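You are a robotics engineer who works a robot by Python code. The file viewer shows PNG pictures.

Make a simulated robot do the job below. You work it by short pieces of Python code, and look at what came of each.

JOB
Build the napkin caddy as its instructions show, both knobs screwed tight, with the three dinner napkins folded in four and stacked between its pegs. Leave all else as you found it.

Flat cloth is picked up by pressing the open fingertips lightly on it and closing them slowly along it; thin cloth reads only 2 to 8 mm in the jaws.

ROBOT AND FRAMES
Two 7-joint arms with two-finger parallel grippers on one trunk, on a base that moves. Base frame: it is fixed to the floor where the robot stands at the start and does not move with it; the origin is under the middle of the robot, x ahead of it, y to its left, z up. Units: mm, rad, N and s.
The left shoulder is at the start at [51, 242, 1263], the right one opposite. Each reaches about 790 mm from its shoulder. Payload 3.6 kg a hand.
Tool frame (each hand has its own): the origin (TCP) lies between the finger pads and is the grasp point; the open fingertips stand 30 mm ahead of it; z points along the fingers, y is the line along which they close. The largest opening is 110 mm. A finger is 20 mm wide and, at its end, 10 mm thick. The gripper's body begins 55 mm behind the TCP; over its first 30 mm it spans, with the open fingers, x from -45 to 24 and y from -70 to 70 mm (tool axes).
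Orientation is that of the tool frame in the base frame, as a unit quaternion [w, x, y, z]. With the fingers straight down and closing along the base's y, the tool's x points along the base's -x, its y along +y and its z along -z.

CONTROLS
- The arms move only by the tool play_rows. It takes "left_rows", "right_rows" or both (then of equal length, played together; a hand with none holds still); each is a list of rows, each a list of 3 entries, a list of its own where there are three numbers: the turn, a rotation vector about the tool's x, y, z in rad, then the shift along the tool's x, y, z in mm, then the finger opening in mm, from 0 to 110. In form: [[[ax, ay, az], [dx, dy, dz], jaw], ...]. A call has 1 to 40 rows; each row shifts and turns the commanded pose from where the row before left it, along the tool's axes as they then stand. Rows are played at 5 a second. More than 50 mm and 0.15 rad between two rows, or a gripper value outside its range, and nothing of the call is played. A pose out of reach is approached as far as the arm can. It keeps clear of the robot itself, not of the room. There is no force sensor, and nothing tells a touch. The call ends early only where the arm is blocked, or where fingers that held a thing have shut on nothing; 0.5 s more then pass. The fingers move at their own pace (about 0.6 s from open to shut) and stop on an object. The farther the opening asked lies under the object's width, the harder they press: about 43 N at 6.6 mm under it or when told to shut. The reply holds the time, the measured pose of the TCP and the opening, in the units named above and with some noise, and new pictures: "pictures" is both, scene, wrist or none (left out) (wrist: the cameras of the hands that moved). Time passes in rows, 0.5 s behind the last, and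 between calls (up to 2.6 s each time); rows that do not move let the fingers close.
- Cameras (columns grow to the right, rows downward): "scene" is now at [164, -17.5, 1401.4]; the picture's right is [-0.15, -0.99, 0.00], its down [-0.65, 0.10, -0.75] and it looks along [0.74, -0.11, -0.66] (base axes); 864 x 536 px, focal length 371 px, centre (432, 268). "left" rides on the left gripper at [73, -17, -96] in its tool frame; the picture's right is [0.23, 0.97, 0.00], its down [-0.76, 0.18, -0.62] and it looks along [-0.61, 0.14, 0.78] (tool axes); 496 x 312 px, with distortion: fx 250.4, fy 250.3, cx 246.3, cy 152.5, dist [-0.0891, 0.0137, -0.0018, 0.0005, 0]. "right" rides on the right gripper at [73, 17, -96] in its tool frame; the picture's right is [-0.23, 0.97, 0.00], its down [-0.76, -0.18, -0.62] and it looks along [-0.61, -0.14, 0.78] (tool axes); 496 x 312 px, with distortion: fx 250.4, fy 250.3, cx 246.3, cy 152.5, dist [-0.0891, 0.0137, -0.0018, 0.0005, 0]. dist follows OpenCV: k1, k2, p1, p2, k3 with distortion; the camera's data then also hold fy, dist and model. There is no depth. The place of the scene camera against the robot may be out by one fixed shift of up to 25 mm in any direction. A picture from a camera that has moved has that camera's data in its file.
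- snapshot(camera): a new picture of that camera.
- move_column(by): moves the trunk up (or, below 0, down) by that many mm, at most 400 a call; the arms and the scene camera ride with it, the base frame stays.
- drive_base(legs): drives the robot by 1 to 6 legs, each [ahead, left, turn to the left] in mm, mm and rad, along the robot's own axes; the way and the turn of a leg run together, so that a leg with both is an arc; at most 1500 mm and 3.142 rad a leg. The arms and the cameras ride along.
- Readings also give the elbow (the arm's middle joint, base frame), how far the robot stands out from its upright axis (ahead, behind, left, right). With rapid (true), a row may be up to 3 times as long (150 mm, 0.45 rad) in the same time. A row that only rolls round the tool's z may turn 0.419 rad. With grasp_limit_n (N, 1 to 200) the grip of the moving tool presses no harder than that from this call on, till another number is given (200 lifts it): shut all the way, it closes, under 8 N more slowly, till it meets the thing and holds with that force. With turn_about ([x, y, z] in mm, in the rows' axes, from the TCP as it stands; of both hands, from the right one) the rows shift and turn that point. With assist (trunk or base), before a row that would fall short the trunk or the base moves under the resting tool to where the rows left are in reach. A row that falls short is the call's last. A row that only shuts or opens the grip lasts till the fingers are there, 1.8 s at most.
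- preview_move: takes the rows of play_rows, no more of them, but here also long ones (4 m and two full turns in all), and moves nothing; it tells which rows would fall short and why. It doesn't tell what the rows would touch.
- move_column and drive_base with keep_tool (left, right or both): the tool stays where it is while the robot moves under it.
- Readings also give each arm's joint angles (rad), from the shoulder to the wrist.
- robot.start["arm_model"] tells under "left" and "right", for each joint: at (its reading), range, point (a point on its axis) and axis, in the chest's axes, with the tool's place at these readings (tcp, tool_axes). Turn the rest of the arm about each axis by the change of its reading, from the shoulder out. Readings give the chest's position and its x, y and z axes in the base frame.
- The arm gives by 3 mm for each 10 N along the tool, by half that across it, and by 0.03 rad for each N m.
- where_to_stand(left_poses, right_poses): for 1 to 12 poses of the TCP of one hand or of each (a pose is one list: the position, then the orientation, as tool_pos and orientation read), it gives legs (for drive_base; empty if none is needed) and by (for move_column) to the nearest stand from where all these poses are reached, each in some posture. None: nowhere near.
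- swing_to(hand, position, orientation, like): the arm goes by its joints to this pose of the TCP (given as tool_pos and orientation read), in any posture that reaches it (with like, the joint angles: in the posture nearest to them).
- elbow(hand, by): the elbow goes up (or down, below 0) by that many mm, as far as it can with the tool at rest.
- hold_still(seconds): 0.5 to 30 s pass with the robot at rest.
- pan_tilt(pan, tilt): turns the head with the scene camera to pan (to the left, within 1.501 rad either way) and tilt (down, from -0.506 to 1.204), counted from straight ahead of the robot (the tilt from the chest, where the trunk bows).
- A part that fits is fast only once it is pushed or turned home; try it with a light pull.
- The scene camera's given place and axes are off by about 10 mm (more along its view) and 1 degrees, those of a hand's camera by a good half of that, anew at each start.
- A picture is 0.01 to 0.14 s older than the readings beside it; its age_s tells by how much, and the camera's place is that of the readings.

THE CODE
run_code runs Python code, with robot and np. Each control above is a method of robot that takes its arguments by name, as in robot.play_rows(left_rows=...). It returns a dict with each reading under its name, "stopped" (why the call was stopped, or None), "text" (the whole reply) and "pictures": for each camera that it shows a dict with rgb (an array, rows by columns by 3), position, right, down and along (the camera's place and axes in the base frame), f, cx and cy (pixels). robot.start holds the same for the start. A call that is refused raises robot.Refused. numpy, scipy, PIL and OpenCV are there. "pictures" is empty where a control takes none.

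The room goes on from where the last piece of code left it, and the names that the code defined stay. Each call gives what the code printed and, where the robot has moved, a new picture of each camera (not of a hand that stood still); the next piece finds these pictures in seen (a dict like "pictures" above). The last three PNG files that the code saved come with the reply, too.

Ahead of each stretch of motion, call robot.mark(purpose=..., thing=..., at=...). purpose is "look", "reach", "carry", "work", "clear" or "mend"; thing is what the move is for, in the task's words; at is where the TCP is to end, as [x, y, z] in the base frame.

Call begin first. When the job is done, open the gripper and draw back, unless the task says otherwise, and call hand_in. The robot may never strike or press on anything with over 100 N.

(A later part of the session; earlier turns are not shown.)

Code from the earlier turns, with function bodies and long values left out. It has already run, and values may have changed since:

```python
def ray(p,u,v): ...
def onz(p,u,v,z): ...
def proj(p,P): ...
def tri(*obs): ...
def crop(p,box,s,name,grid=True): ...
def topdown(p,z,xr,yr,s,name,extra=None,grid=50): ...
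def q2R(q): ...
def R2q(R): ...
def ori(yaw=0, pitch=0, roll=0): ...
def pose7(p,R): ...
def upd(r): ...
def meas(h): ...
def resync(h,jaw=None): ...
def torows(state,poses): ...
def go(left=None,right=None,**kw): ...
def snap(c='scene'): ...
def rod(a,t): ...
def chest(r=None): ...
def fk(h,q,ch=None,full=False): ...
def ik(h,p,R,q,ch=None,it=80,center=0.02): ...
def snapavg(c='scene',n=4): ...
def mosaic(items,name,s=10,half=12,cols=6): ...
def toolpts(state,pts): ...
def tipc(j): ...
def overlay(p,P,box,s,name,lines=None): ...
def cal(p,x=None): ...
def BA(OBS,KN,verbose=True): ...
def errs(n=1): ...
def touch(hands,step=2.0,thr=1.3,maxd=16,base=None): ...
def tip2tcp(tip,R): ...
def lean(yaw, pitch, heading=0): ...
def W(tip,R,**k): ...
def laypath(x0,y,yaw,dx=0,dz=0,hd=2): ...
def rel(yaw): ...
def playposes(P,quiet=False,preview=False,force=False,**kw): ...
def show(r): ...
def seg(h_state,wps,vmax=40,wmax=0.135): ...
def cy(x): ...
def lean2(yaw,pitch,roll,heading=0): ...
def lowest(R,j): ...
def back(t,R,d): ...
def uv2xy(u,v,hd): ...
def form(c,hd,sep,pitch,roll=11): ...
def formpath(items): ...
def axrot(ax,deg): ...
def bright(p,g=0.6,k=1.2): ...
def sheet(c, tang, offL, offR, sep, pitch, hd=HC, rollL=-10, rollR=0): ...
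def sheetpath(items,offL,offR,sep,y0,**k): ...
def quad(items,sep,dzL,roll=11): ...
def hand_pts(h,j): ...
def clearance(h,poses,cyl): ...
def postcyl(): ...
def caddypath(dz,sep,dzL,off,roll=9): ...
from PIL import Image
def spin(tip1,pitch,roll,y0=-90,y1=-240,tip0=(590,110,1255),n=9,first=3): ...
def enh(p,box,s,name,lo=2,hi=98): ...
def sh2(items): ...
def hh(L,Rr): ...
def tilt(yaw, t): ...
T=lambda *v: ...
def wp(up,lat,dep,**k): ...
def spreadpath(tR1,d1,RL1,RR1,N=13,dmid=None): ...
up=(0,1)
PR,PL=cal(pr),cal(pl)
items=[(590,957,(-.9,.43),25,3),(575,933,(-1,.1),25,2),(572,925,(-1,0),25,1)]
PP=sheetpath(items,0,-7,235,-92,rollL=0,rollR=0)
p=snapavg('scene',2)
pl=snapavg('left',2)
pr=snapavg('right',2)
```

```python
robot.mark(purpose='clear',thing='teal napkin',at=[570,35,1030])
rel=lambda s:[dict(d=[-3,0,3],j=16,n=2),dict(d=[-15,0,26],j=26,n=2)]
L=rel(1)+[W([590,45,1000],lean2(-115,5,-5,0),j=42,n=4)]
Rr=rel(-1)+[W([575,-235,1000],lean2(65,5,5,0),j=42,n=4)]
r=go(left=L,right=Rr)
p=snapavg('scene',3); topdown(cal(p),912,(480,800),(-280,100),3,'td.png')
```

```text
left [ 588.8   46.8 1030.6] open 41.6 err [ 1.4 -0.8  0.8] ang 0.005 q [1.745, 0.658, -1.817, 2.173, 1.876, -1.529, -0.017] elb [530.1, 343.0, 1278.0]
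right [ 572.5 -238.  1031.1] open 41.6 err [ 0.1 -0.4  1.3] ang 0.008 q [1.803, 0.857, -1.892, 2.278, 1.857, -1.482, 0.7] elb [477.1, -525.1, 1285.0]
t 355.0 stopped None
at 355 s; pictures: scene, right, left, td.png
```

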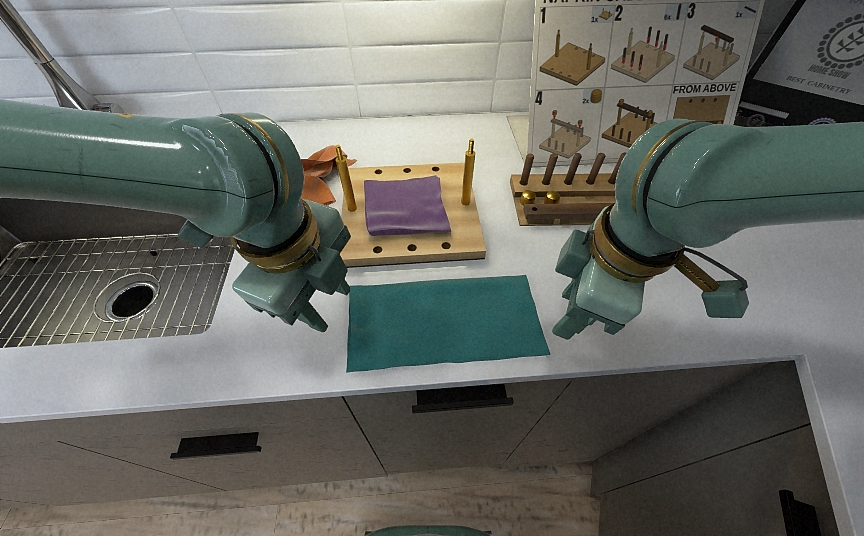

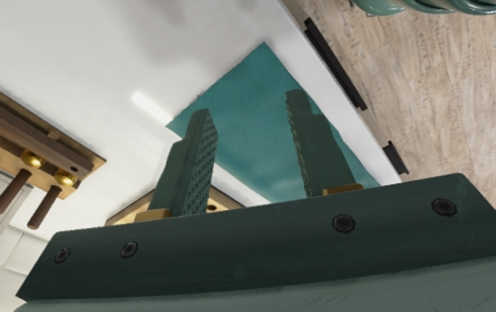

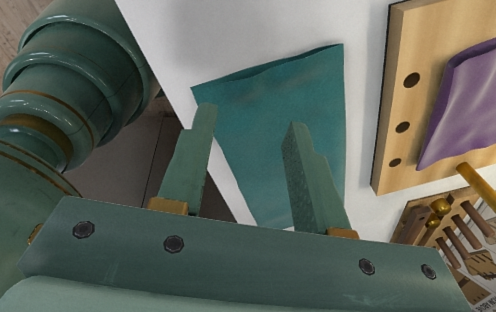

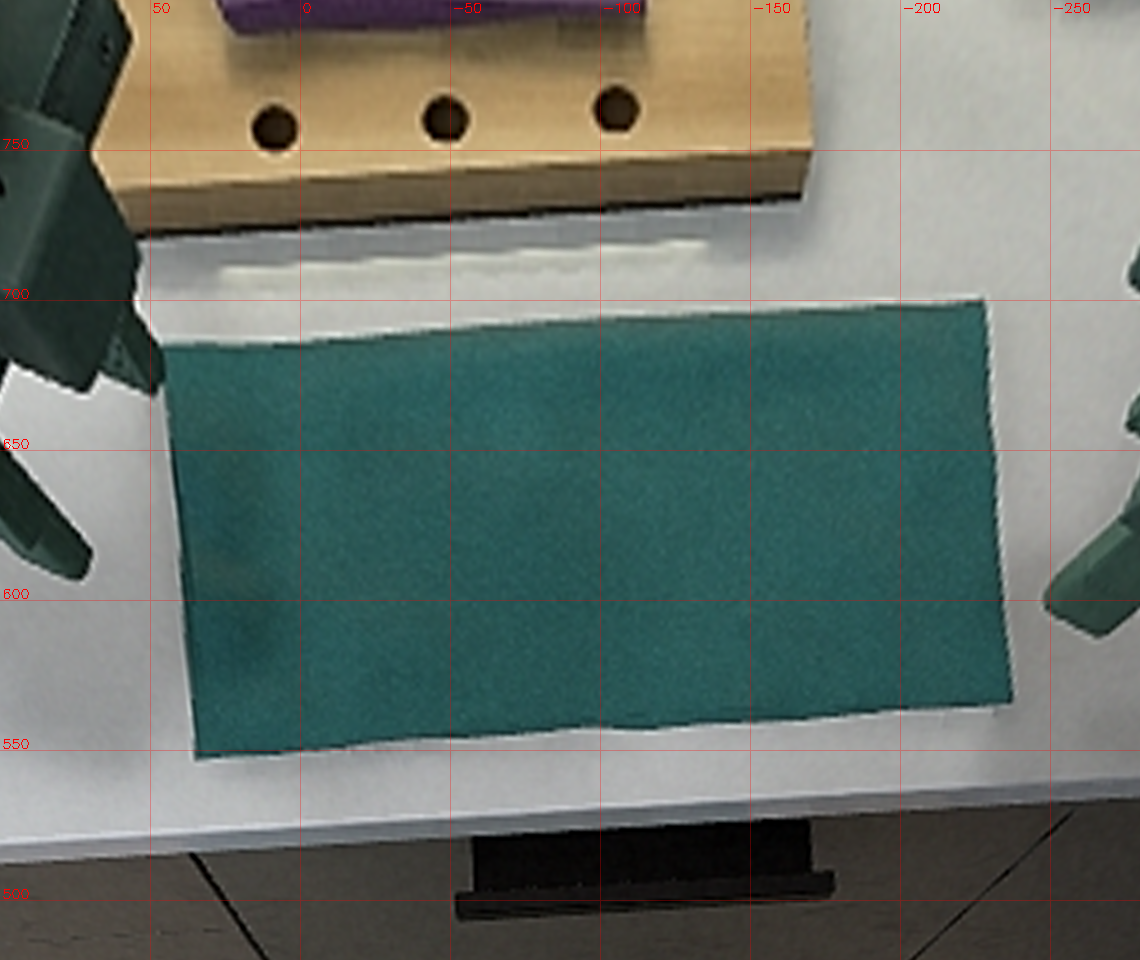

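```python
robot.mark(purpose='reach',thing='teal napkin (middle of the strip)',at=[674,-92,945])
H=-86.1
RLs=lean2(-90,0,-11,H); RRs=lean2(90,0,11,H)
tl=np.array([668,-92.6,915.5]); tr=np.array([583.5,-99,913.])
L=[W([650,-10,990],lean2(-150,0,0,0),n=4),W(tl+[3,8,45],RLs,n=4),W(tl+[0,0,10],RLs,n=2),W(tl,RLs,n=2)]
Rr=[W([565,-180,990],lean2(35,0,0,0),n=4),W(tr+[-12,-8,55],RRs,n=4),W(tr+[-6,0,40],RRs,n=4)]
print(hh(L,Rr)); go(left=L,right=Rr,preview=True)
print(hh([W(tl+[0,0,35],RLs,n=30)],[W(tr+[4,0,0],RRs,n=30)])[-1])
```

```text
[166, 140, 116, 92, 74, 51, 36, 35, 42, 41, 40, 38, 40]
every row is in reach
30
at 355 s; pictures: scene
```

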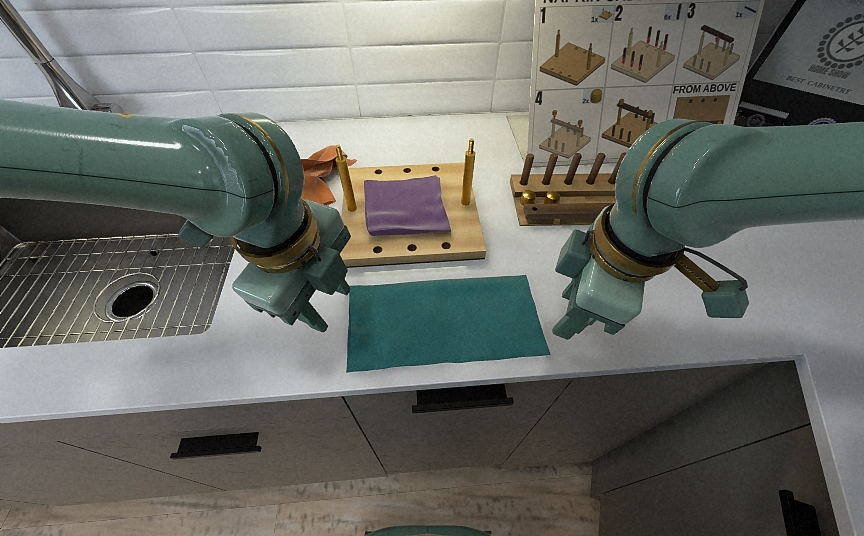

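```python
r=go(left=L,right=Rr)
print(errs())
```

```text
left [675.2 -93.4 947. ] open 41.6 err [ 1.5 -1.2  2.1] ang 0.006 q [1.422, 0.033, -1.639, 1.141, 2.112, -1.772, -1.401] elb [566.9, 156.1, 1187.2]
right [571.5 -99.9 983.2] open 41.6 err [-0.3 -0.5  0.8] ang 0.005 q [1.808, 0.251, -2.033, 2.073, 1.679, -1.382, 2.194] elb [562.9, -361.0, 1295.0]
t 358.0 stopped None
{'left': array([ 1.49, -1.19,  2.05]), 'right': array([-0.29, -0.51,  0.75])}
at 358 s; pictures: scene, right, left
```

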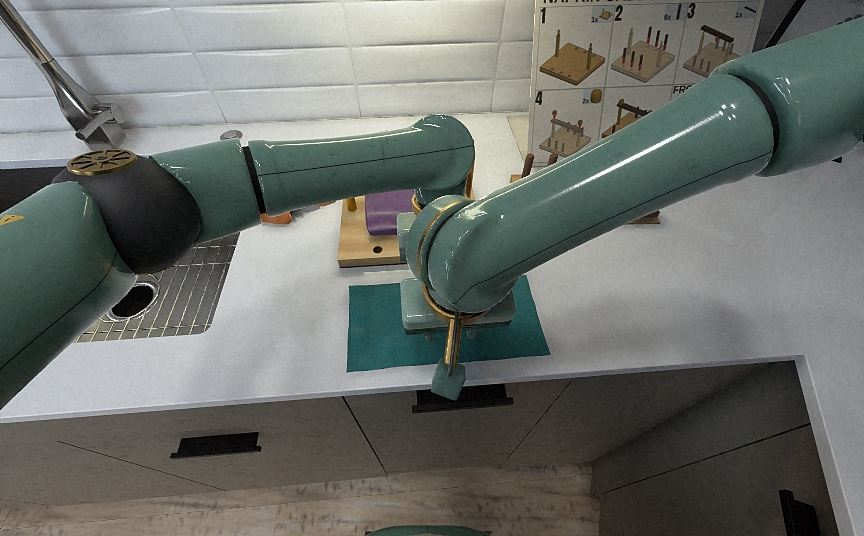

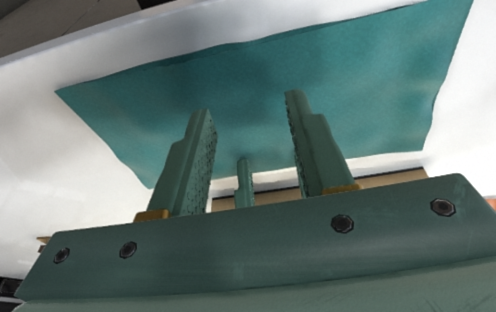

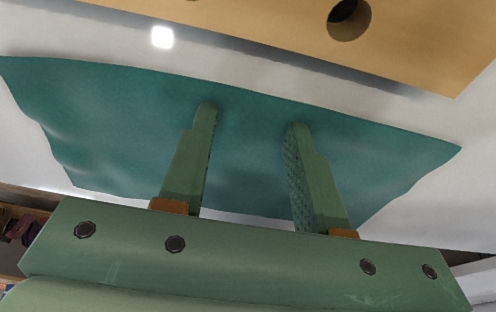

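```python
robot.mark(purpose='work',thing='teal napkin (second fold)',at=[674,-92,975])
r=go(left=[dict(d=[0,0,-1.5],n=1),dict(j=6,n=6),dict(j=0,n=1)])
if meas('left')[2]>1.0:
    r=go(left=[W(tl+[0,0,30],RLs,n=3)])
pl=snapavg('left',2);pr=snapavg('right',2); crop(bright(pl),(0,0,496,260),2.6,'l.png'); crop(bright(pr),(0,0,496,260),2.6,'r.png')
```

```text
left [675.  -93.9 946.9] open 1.6 err [ 1.3 -1.7  3.5] ang 0.007 q [1.421, 0.03, -1.639, 1.136, 2.11, -1.773, -1.405] elb [567.0, 155.0, 1186.9]
right [571.5 -99.8 983.4] open 41.6 err [-0.3 -0.4  1. ] ang 0.005 q [1.808, 0.251, -2.033, 2.073, 1.679, -1.382, 2.194] elb [562.9, -361.0, 1295.0]
t 361.1 stopped None
left [674.4 -92.9 976.1] open 1.6 err [ 0.7 -0.7  1.2] ang 0.007 q [1.477, 0.049, -1.625, 1.189, 2.176, -1.824, -1.353] elb [571.0, 160.9, 1203.9]
right [571.8 -99.8 983.4] open 41.6 err [ 0.  -0.4  1. ] ang 0.005 q [1.808, 0.251, -2.033, 2.073, 1.679, -1.382, 2.194] elb [562.9, -361.0, 1295.0]
t 362.1 stopped None
at 362 s; pictures: scene, left, l.png, r.png
```

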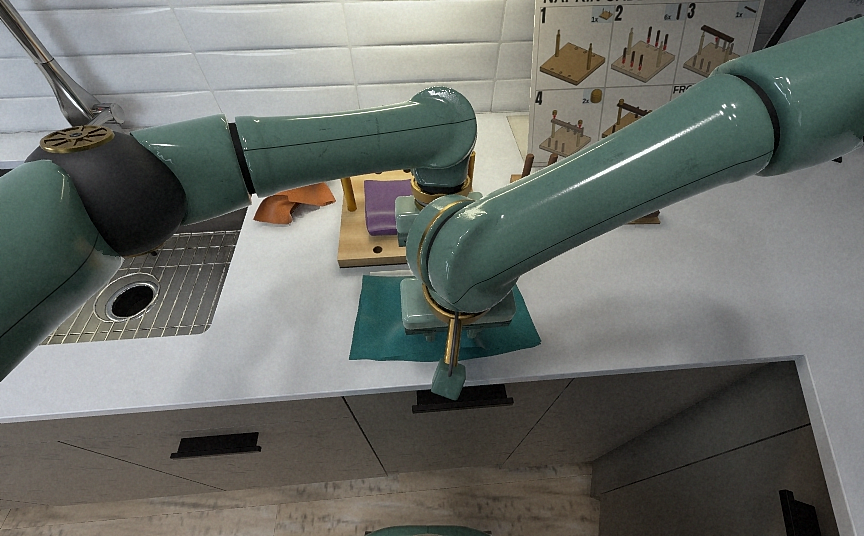

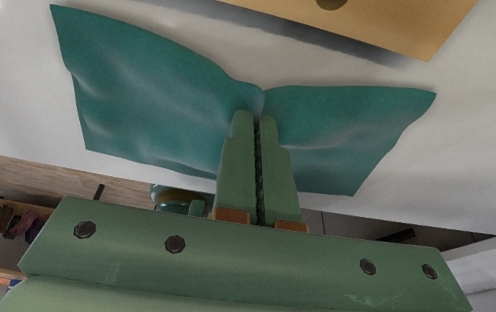

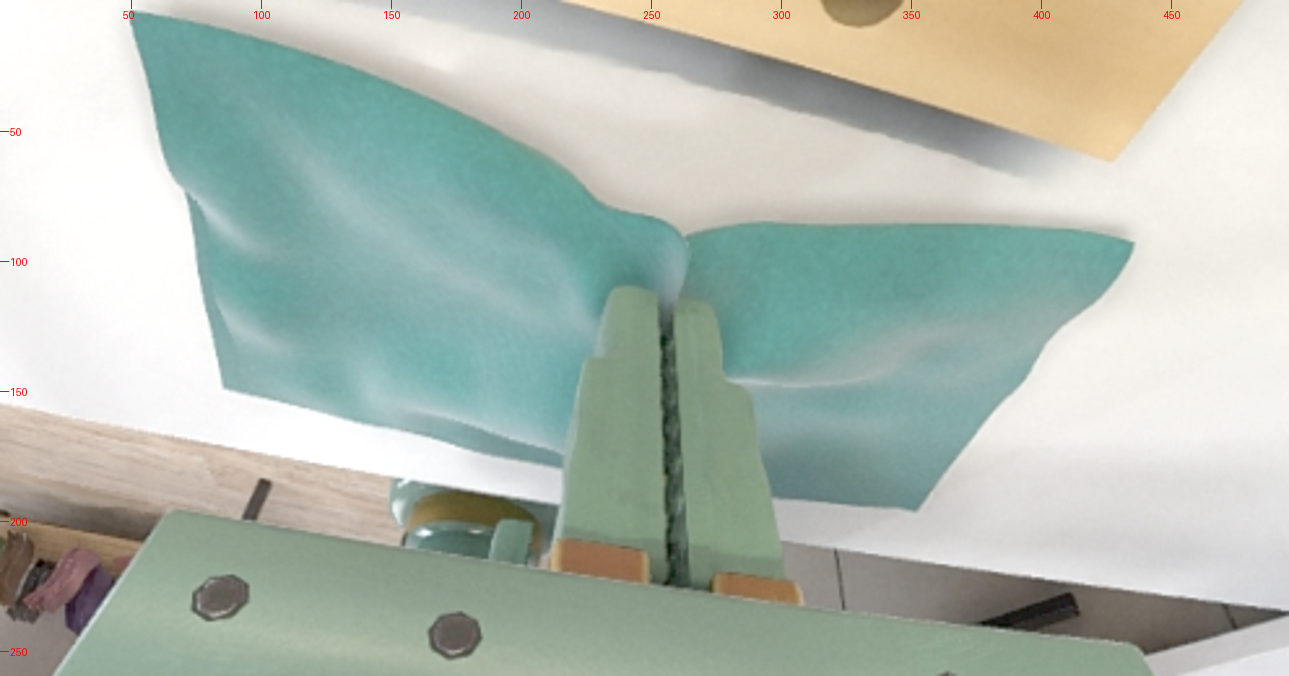

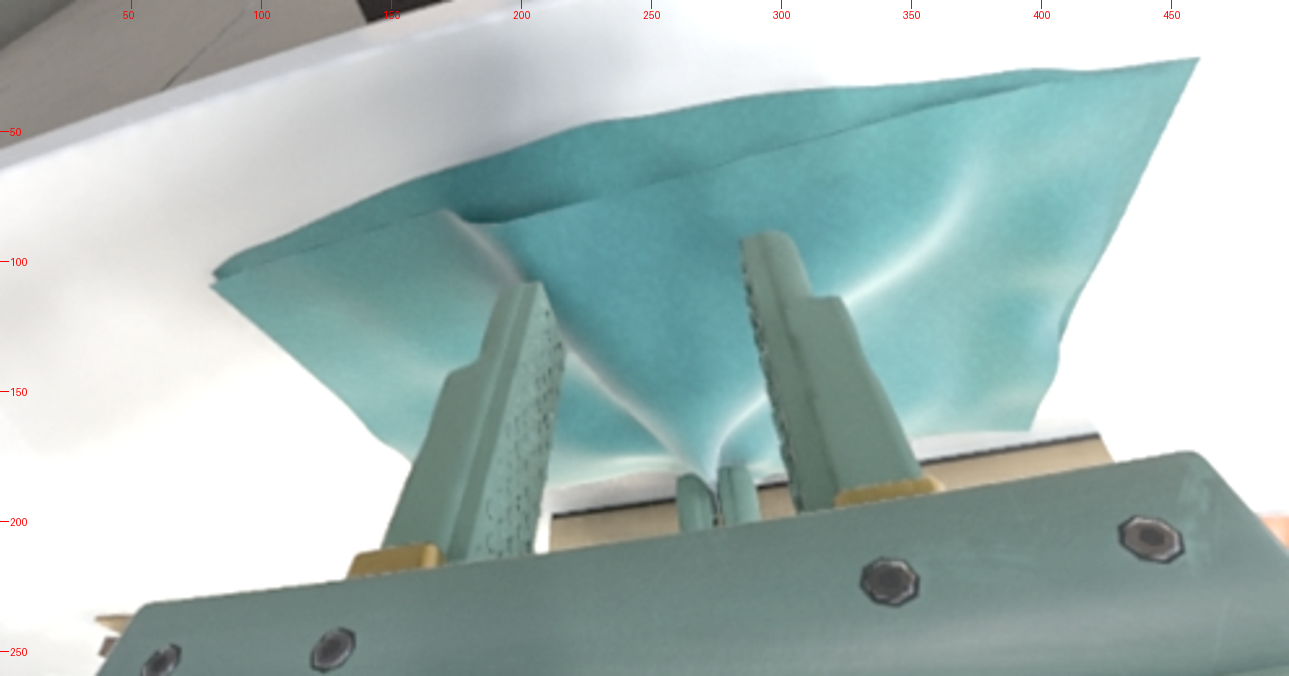

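```python
robot.mark(purpose='mend',thing='teal napkin (take both layers)',at=[668,-92,965])
r=go(left=[W(tl+[-7,0,10],RLs,n=2),W(tl+[-7,0,0],RLs,n=2),dict(j=44,n=5),dict(d=[3,0,18],n=2)])
pl=snapavg('left',2);pr=snapavg('right',2);p=snapavg('scene',2); crop(bright(pl),(0,0,496,260),2.6,'l.png'); crop(bright(pr),(0,0,496,260),2.6,'r.png')
a=topdown(cal(pl),913,(520,730),(-260,80),2.5,'t1.png'); a=topdown(cal(pr),912,(520,730),(-260,80),2.5,'t2.png')
im=Image.new('RGB',(850,1050)); im.paste(Image.open('t1.png'),(0,0)); im.paste(Image.open('t2.png'),(0,525)); im.save('td.png')
```

```text
left [671.1 -93.2 964.5] open 43.7 err [ 1.4 -1.   1.6] ang 0.004 q [1.447, 0.049, -1.623, 1.19, 2.145, -1.81, -1.354] elb [570.0, 161.0, 1195.0]
right [571.8 -99.8 983.3] open 41.6 err [ 0.  -0.4  0.9] ang 0.005 q [1.808, 0.251, -2.033, 2.073, 1.679, -1.382, 2.194] elb [562.9, -361.0, 1295.0]
t 365.3 stopped None
at 365 s; pictures: scene, left, t1.png, t2.png, td.png
```

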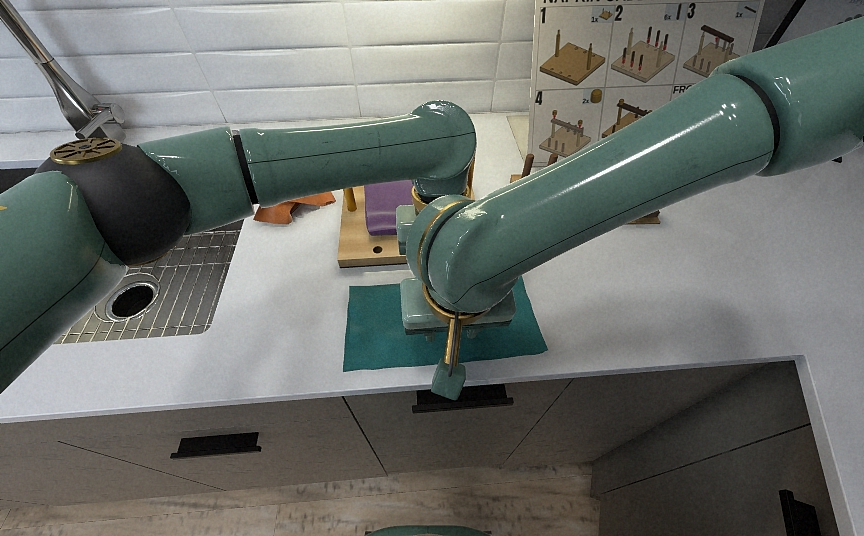

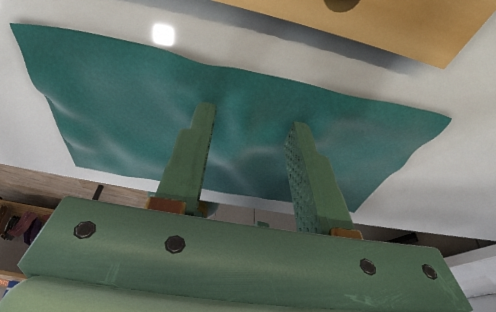

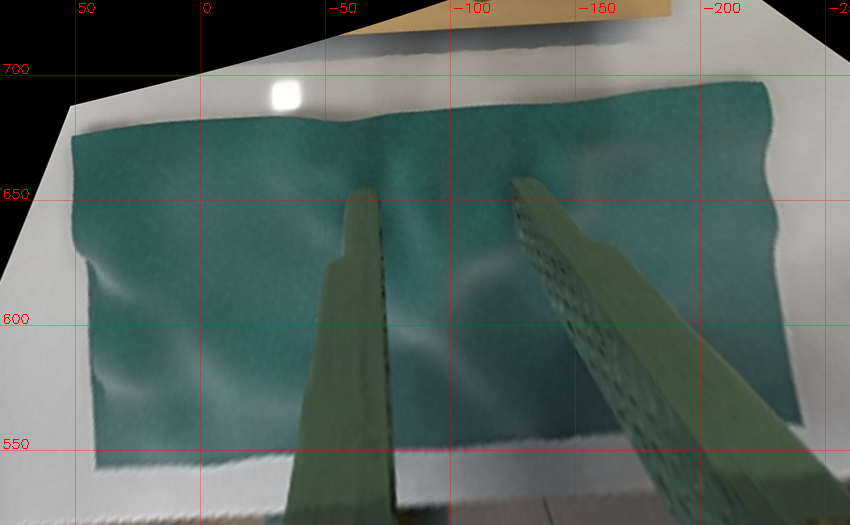

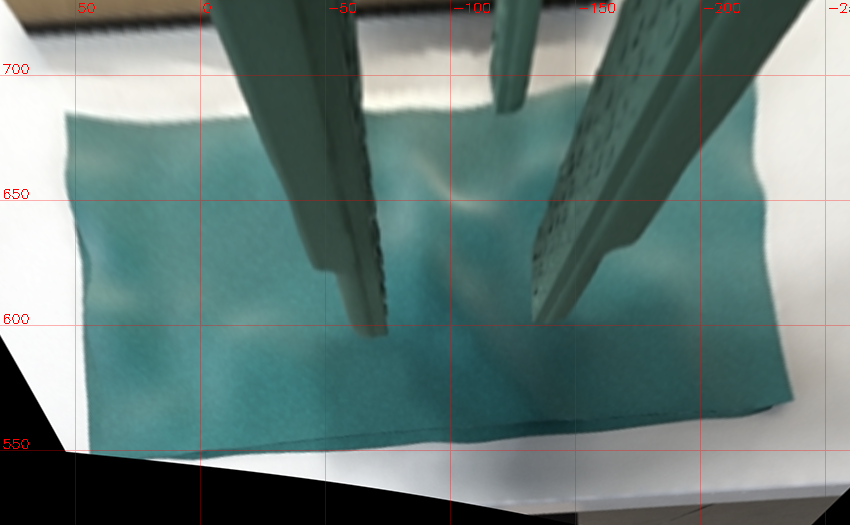

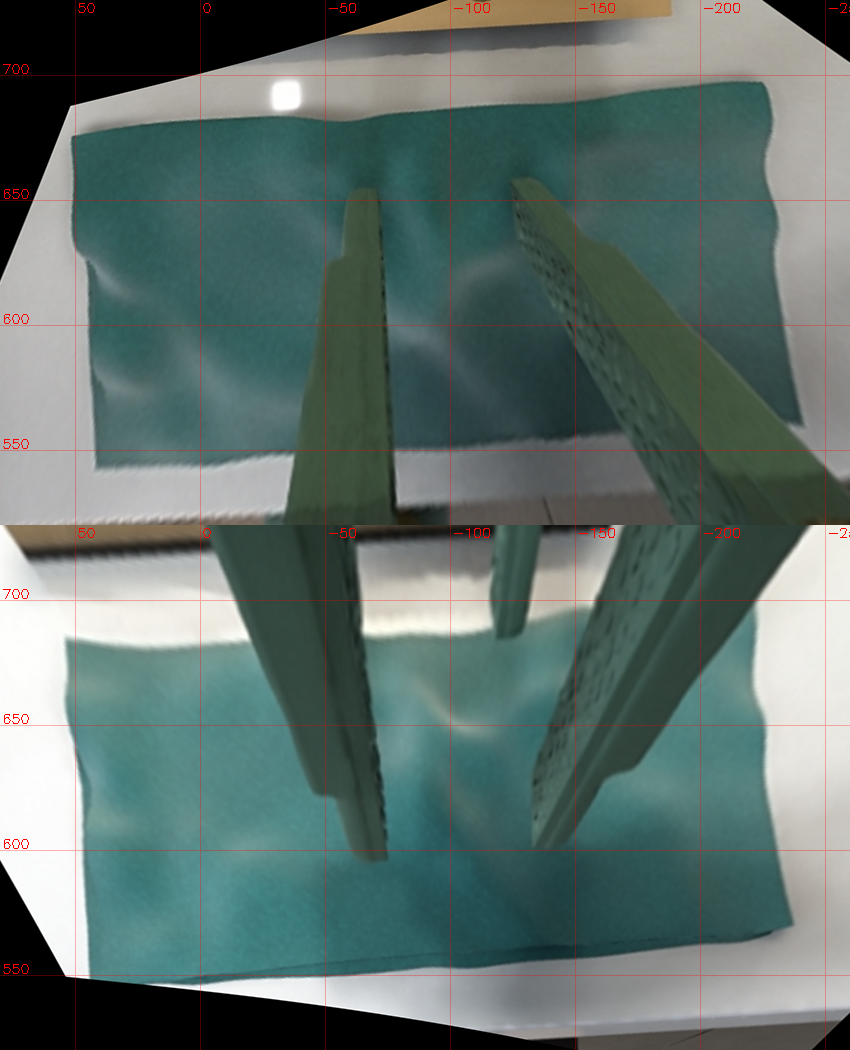

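```python
robot.mark(purpose='reach',thing='teal napkin (middle of the fold edge)',at=[682,-89,944])
RL0_=lean2(-90,0,-2,H); tl=np.array([681.5,-89,913.6])
L=[W(tl+[0,0,14],RL0_,n=2),W(tl,RL0_,n=3)]
print(hh(L,[dict(n=1)]))
r=go(left=L)
e=errs()['left'][2]
pl0=snapavg('left',1)
r=go(left=[dict(d=[0,0,-max(0,3.2-e)],n=1),dict(j=6,n=6),dict(j=0,n=1)])
pl=snapavg('left',2);pr=snapavg('right',2); crop(bright(pl0),(120,40,400,200),4,'l0.png');crop(bright(pl),(120,40,400,200),4,'l.png'); crop(bright(pr),(0,0,496,260),2.6,'r.png')
```

```text
[33, 33, 33, 33, 32]
left [683.8 -90.1 945.4] open 43.7 err [ 1.3 -1.2  1.8] ang 0.003 q [1.436, 0.068, -1.67, 1.257, 1.939, -1.688, -1.339] elb [569.2, 167.0, 1191.0]
right [571.7 -99.8 983.4] open 41.6 err [-0.1 -0.4  1. ] ang 0.005 q [1.806, 0.251, -2.035, 2.072, 1.679, -1.382, 2.194] elb [562.9, -361.0, 1295.0]
t 366.5 stopped None
left [684.1 -90.8 945.5] open 2.1 err [ 1.6 -1.9  3.3] ang 0.003 q [1.436, 0.066, -1.67, 1.257, 1.936, -1.686, -1.337] elb [569.2, 167.0, 1191.0]
right [571.7 -99.7 983.2] open 41.6 err [-0.1 -0.3  0.8] ang 0.005 q [1.806, 0.251, -2.035, 2.072, 1.677, -1.382, 2.194] elb [562.9, -361.0, 1295.0]
t 368.9 stopped None
at 369 s; pictures: scene, left, l0.png, l.png, r.png
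```

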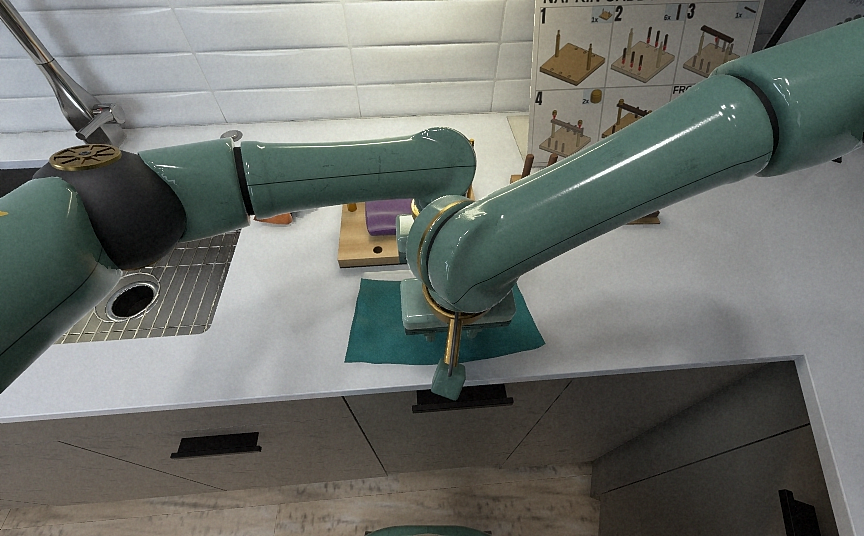

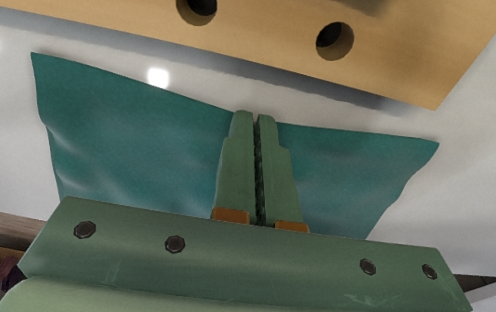

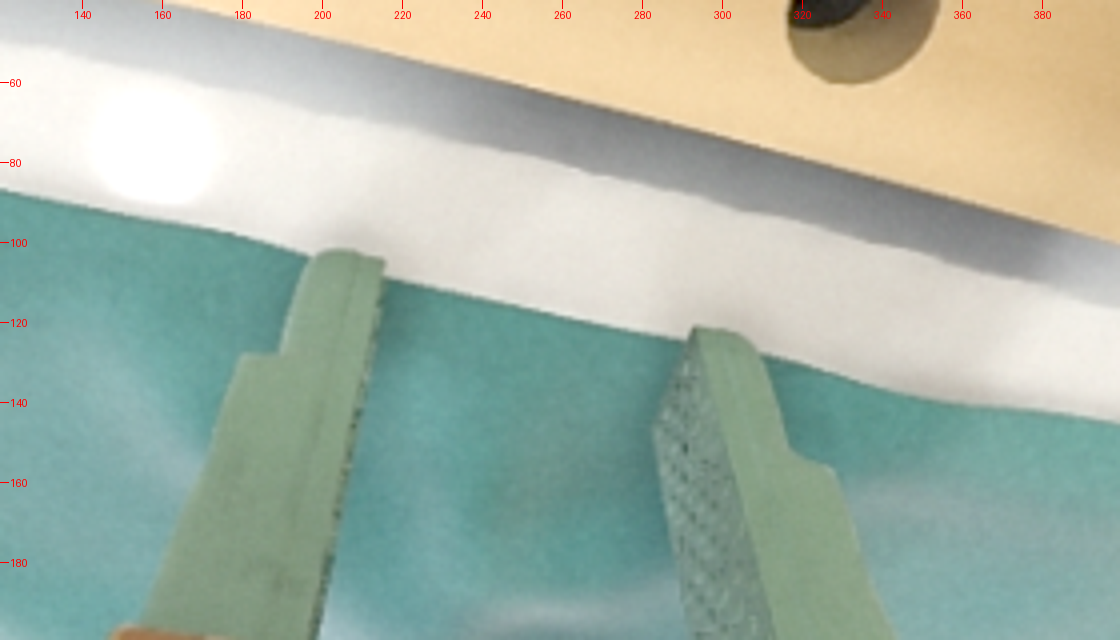

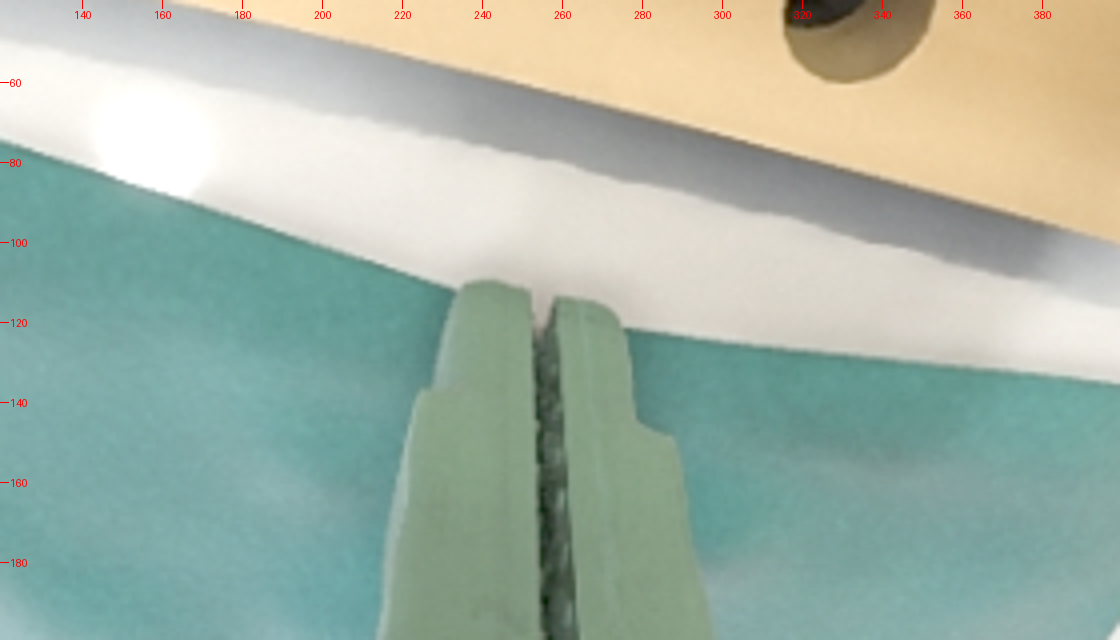

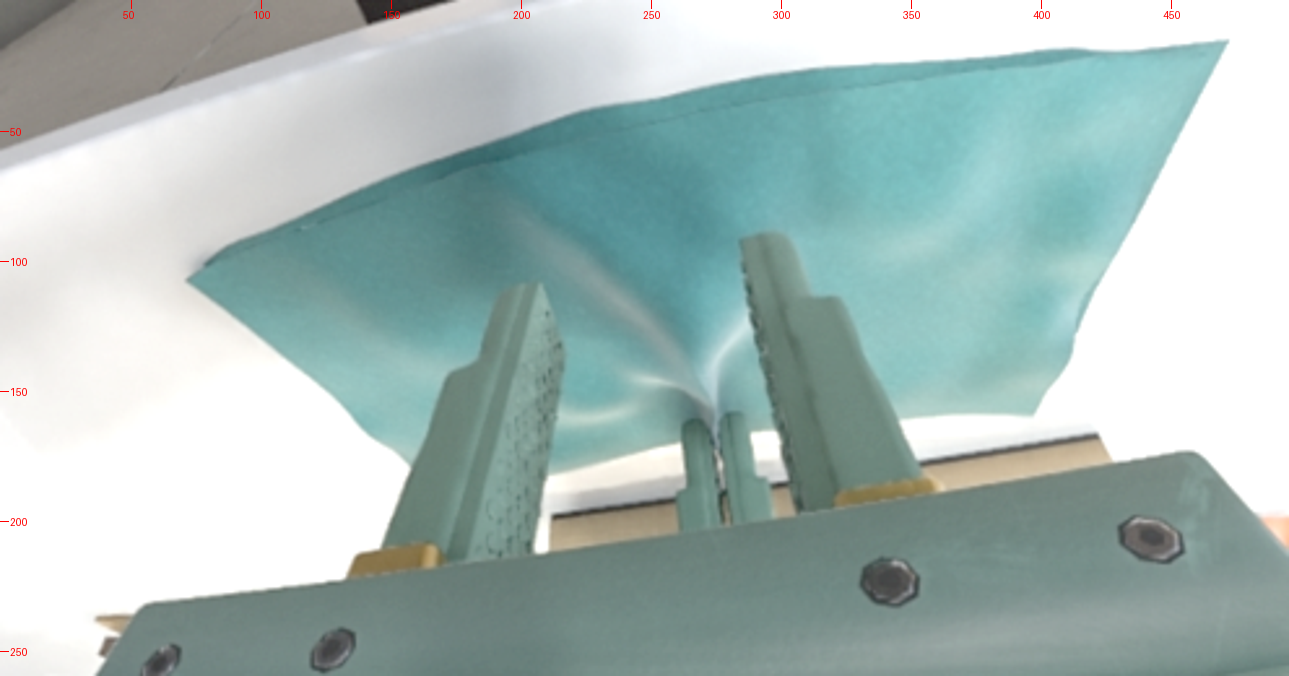

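```python
PR=cal(pr)
topdown(PR,911.5,(520,620),(-260,80),4,'td.png',grid=20)
print([onz(PR,*uv,911.5).round(1) for uv in [(72,107),(472,15)]])
```

```text
[array([ 579.6, -235. ,  911.5]), array([557.4,  43.5, 911.5])]
at 369 s; pictures: td.png
```

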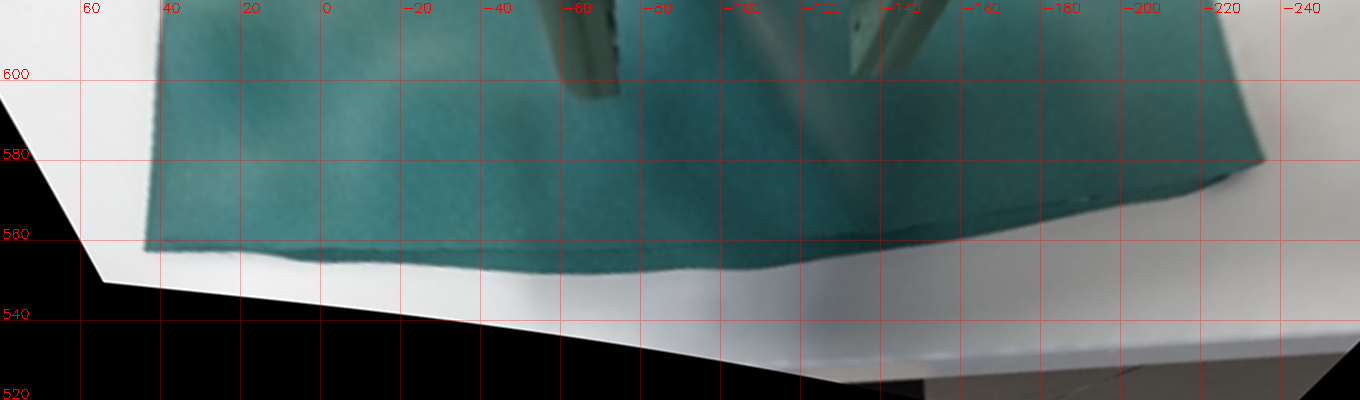

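```python
robot.mark(purpose='reach',thing='teal napkin (middle of the open edge)',at=[561,-96,942])
RR0_=lean2(90,0,3,H); tr=np.array([563,-96,912.])
Rr=[W(tr+[2,0,16],RR0_,j=44,n=3),W(tr,RR0_,n=3)]; L=[dict(d=[0,0,4],n=2)]
print(hh(L,Rr))
r=go(left=L,right=Rr)
pr0=snapavg('right',2); crop(bright(pr0),(100,30,380,190),4,'r0.png')
```

```text
[32, 32, 31, 31, 31, 32]
left [683.8 -90.6 947.1] open 2.1 err [ 1.3 -1.7  0.9] ang 0.003 q [1.438, 0.07, -1.669, 1.26, 1.939, -1.689, -1.335] elb [568.9, 167.1, 1192.0]
right [561.9 -95.6 945.3] open 41.9 err [0.5 0.5 3.3] ang 0.005 q [1.703, 0.234, -2.046, 1.965, 1.74, -1.335, 2.068] elb [565.9, -356.0, 1263.1]
t 370.7 stopped None
at 371 s; pictures: scene, right, r0.png
```

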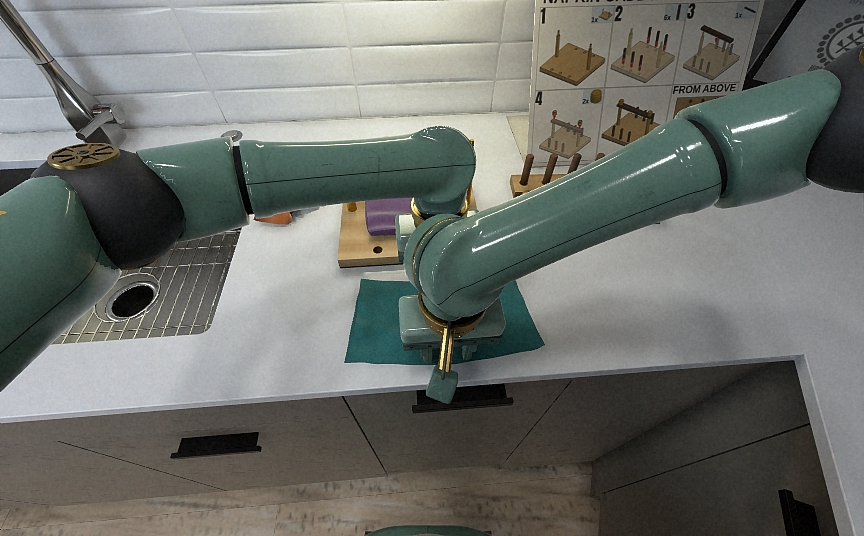

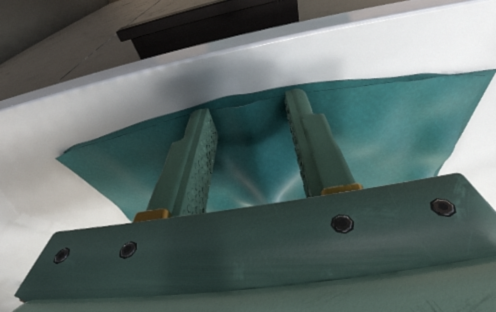

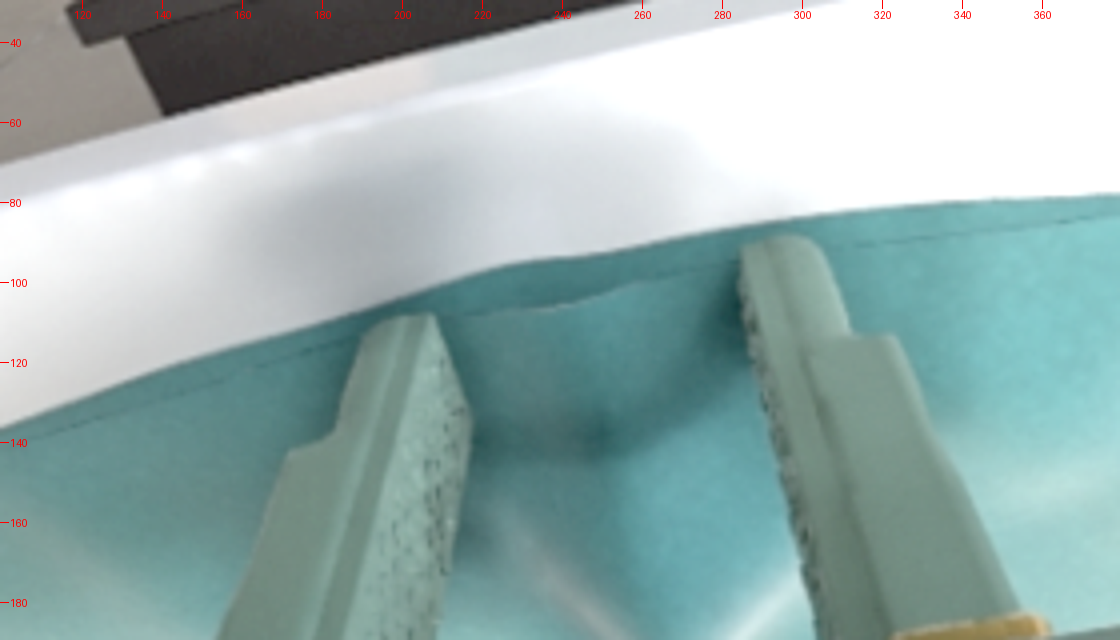

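```python
RR1_=lean2(90,0,12,H); tr=np.array([560.8,-96.3,912.6])
r=go(right=[W([562,-96,918],lean2(90,0,7,H),n=1),W(tr+[0,0,4],RR1_,n=1),W(tr,RR1_,n=2)])
pr0=snapavg('right',2); crop(bright(pr0),(100,30,380,190),4,'r0.png')
```

```text
left [683.7 -90.7 947.5] open 2.1 err [ 1.2 -1.8  1.3] ang 0.003 q [1.44, 0.07, -1.669, 1.26, 1.939, -1.689, -1.335] elb [568.9, 167.1, 1192.0]
right [554.9 -96.9 946.2] open 41.6 err [ 0.3 -0.2  4.3] ang 0.007 q [1.724, 0.213, -2.094, 2.084, 1.524, -1.368, 2.304] elb [566.0, -349.9, 1267.9]
t 371.6 stopped None
at 372 s; pictures: scene, right, r0.png
```

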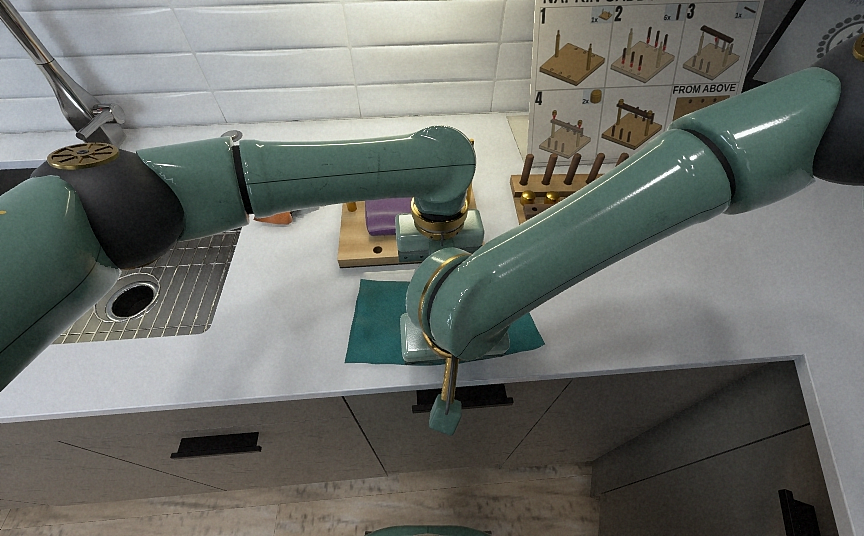

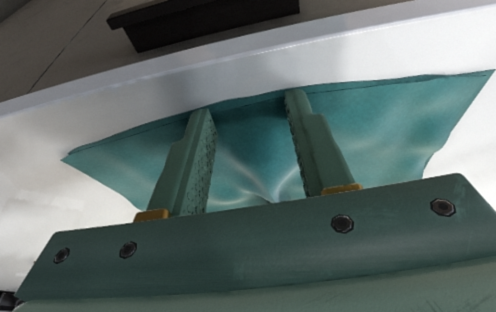

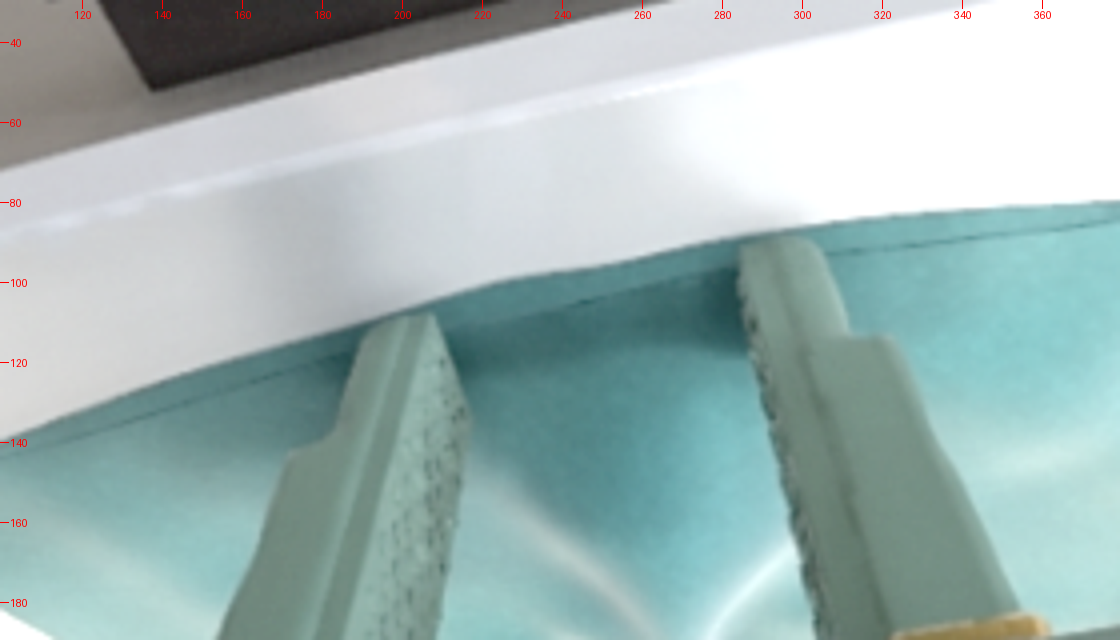

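```python
robot.mark(purpose='work',thing='teal napkin (second fold)',at=[555,-96,944])
r=go(right=[dict(d=[0,0,0.7],n=1),dict(j=6,n=6),dict(j=0,n=1)])
pr0=snapavg('right',2); crop(bright(pr0),(100,30,380,190),4,'r0.png')
```

```text
left [683.7 -90.4 947.2] open 2.1 err [ 1.2 -1.5  1. ] ang 0.003 q [1.44, 0.07, -1.669, 1.26, 1.941, -1.689, -1.335] elb [568.9, 167.1, 1192.0]
right [554.9 -96.6 946.3] open 5.3 err [0.3 0.1 3.7] ang 0.007 q [1.726, 0.211, -2.094, 2.084, 1.527, -1.37, 2.302] elb [566.9, -348.9, 1269.0]
t 378.5 stopped None
at 379 s; pictures: scene, right, r0.png
```

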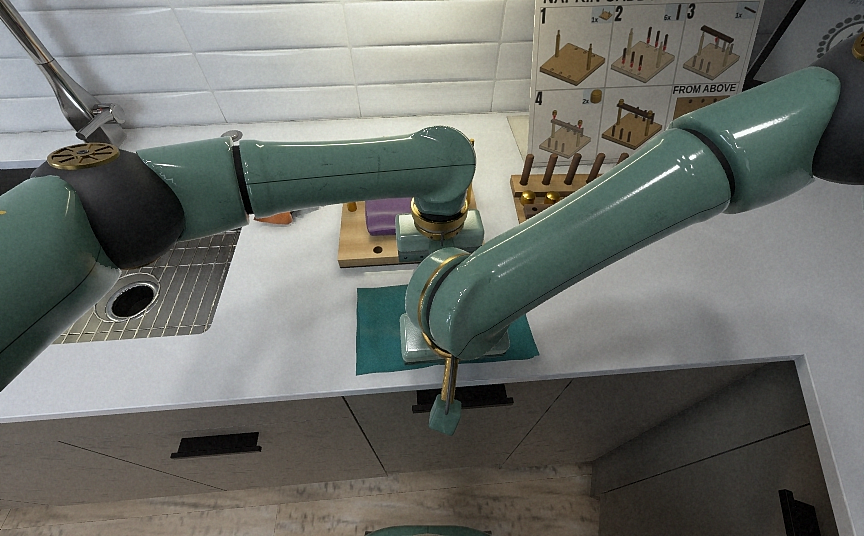

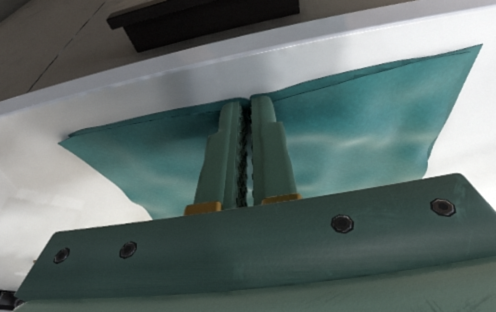

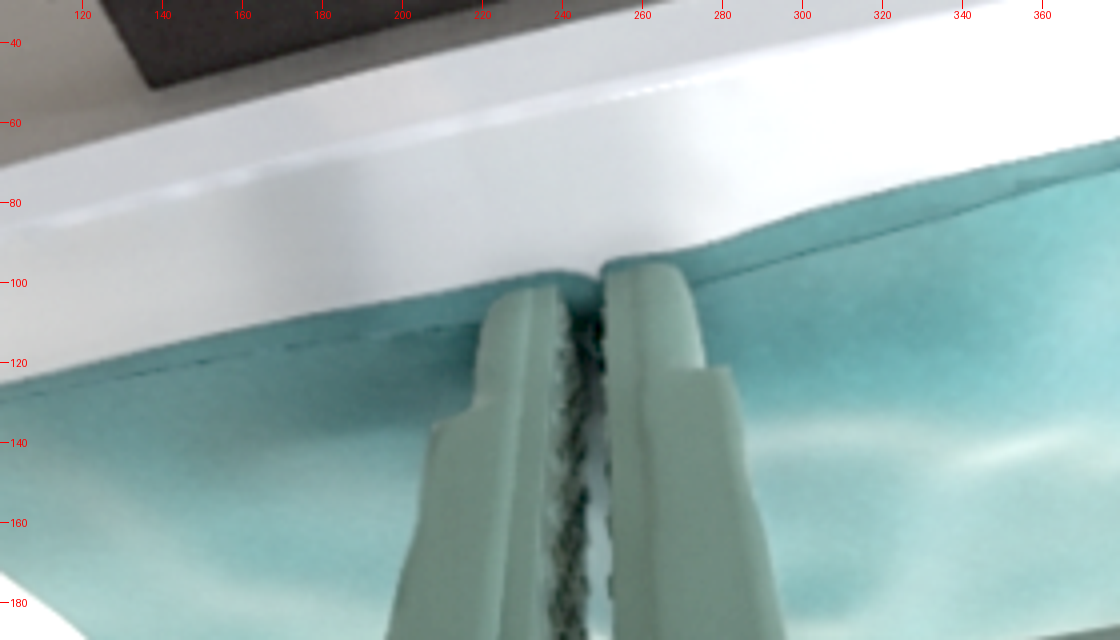

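```python
robot.mark(purpose='work',thing='teal napkin (second fold)',at=[621,-92,1080])
PP=quad([([621.2,-92.6,935],-86.5,0,2),([622,-92,985],-86.5,0,2),([626,-90,1050],-84,0,3)],120,0,roll=5)
print(hh(PP['left'],PP['right']))
r=go(**PP)
pl=snapavg('left',1);pr=snapavg('right',1); crop(bright(pl),(120,0,400,200),4,'l.png'); crop(bright(pr),(100,0,380,200),4,'r.png')
```

```text
[46, 42, 42, 42, 42, 42, 42]
left [ 689.7  -84.4 1081.3] open 2.1 err [ 1.4 -0.9  0.7] ang 0.005 q [1.691, 0.101, -1.59, 1.299, 2.318, -1.93, -1.203] elb [576.9, 176.9, 1271.9]
right [ 563.7  -96.7 1079.4] open 1.8 err [-0.  -0.2  0.2] ang 0.005 q [2.023, 0.291, -1.901, 2.079, 2.101, -1.449, 2.023] elb [546.2, -372.0, 1363.1]
t 380.5 stopped None
at 381 s; pictures: scene, right, left, l.png, r.png
```

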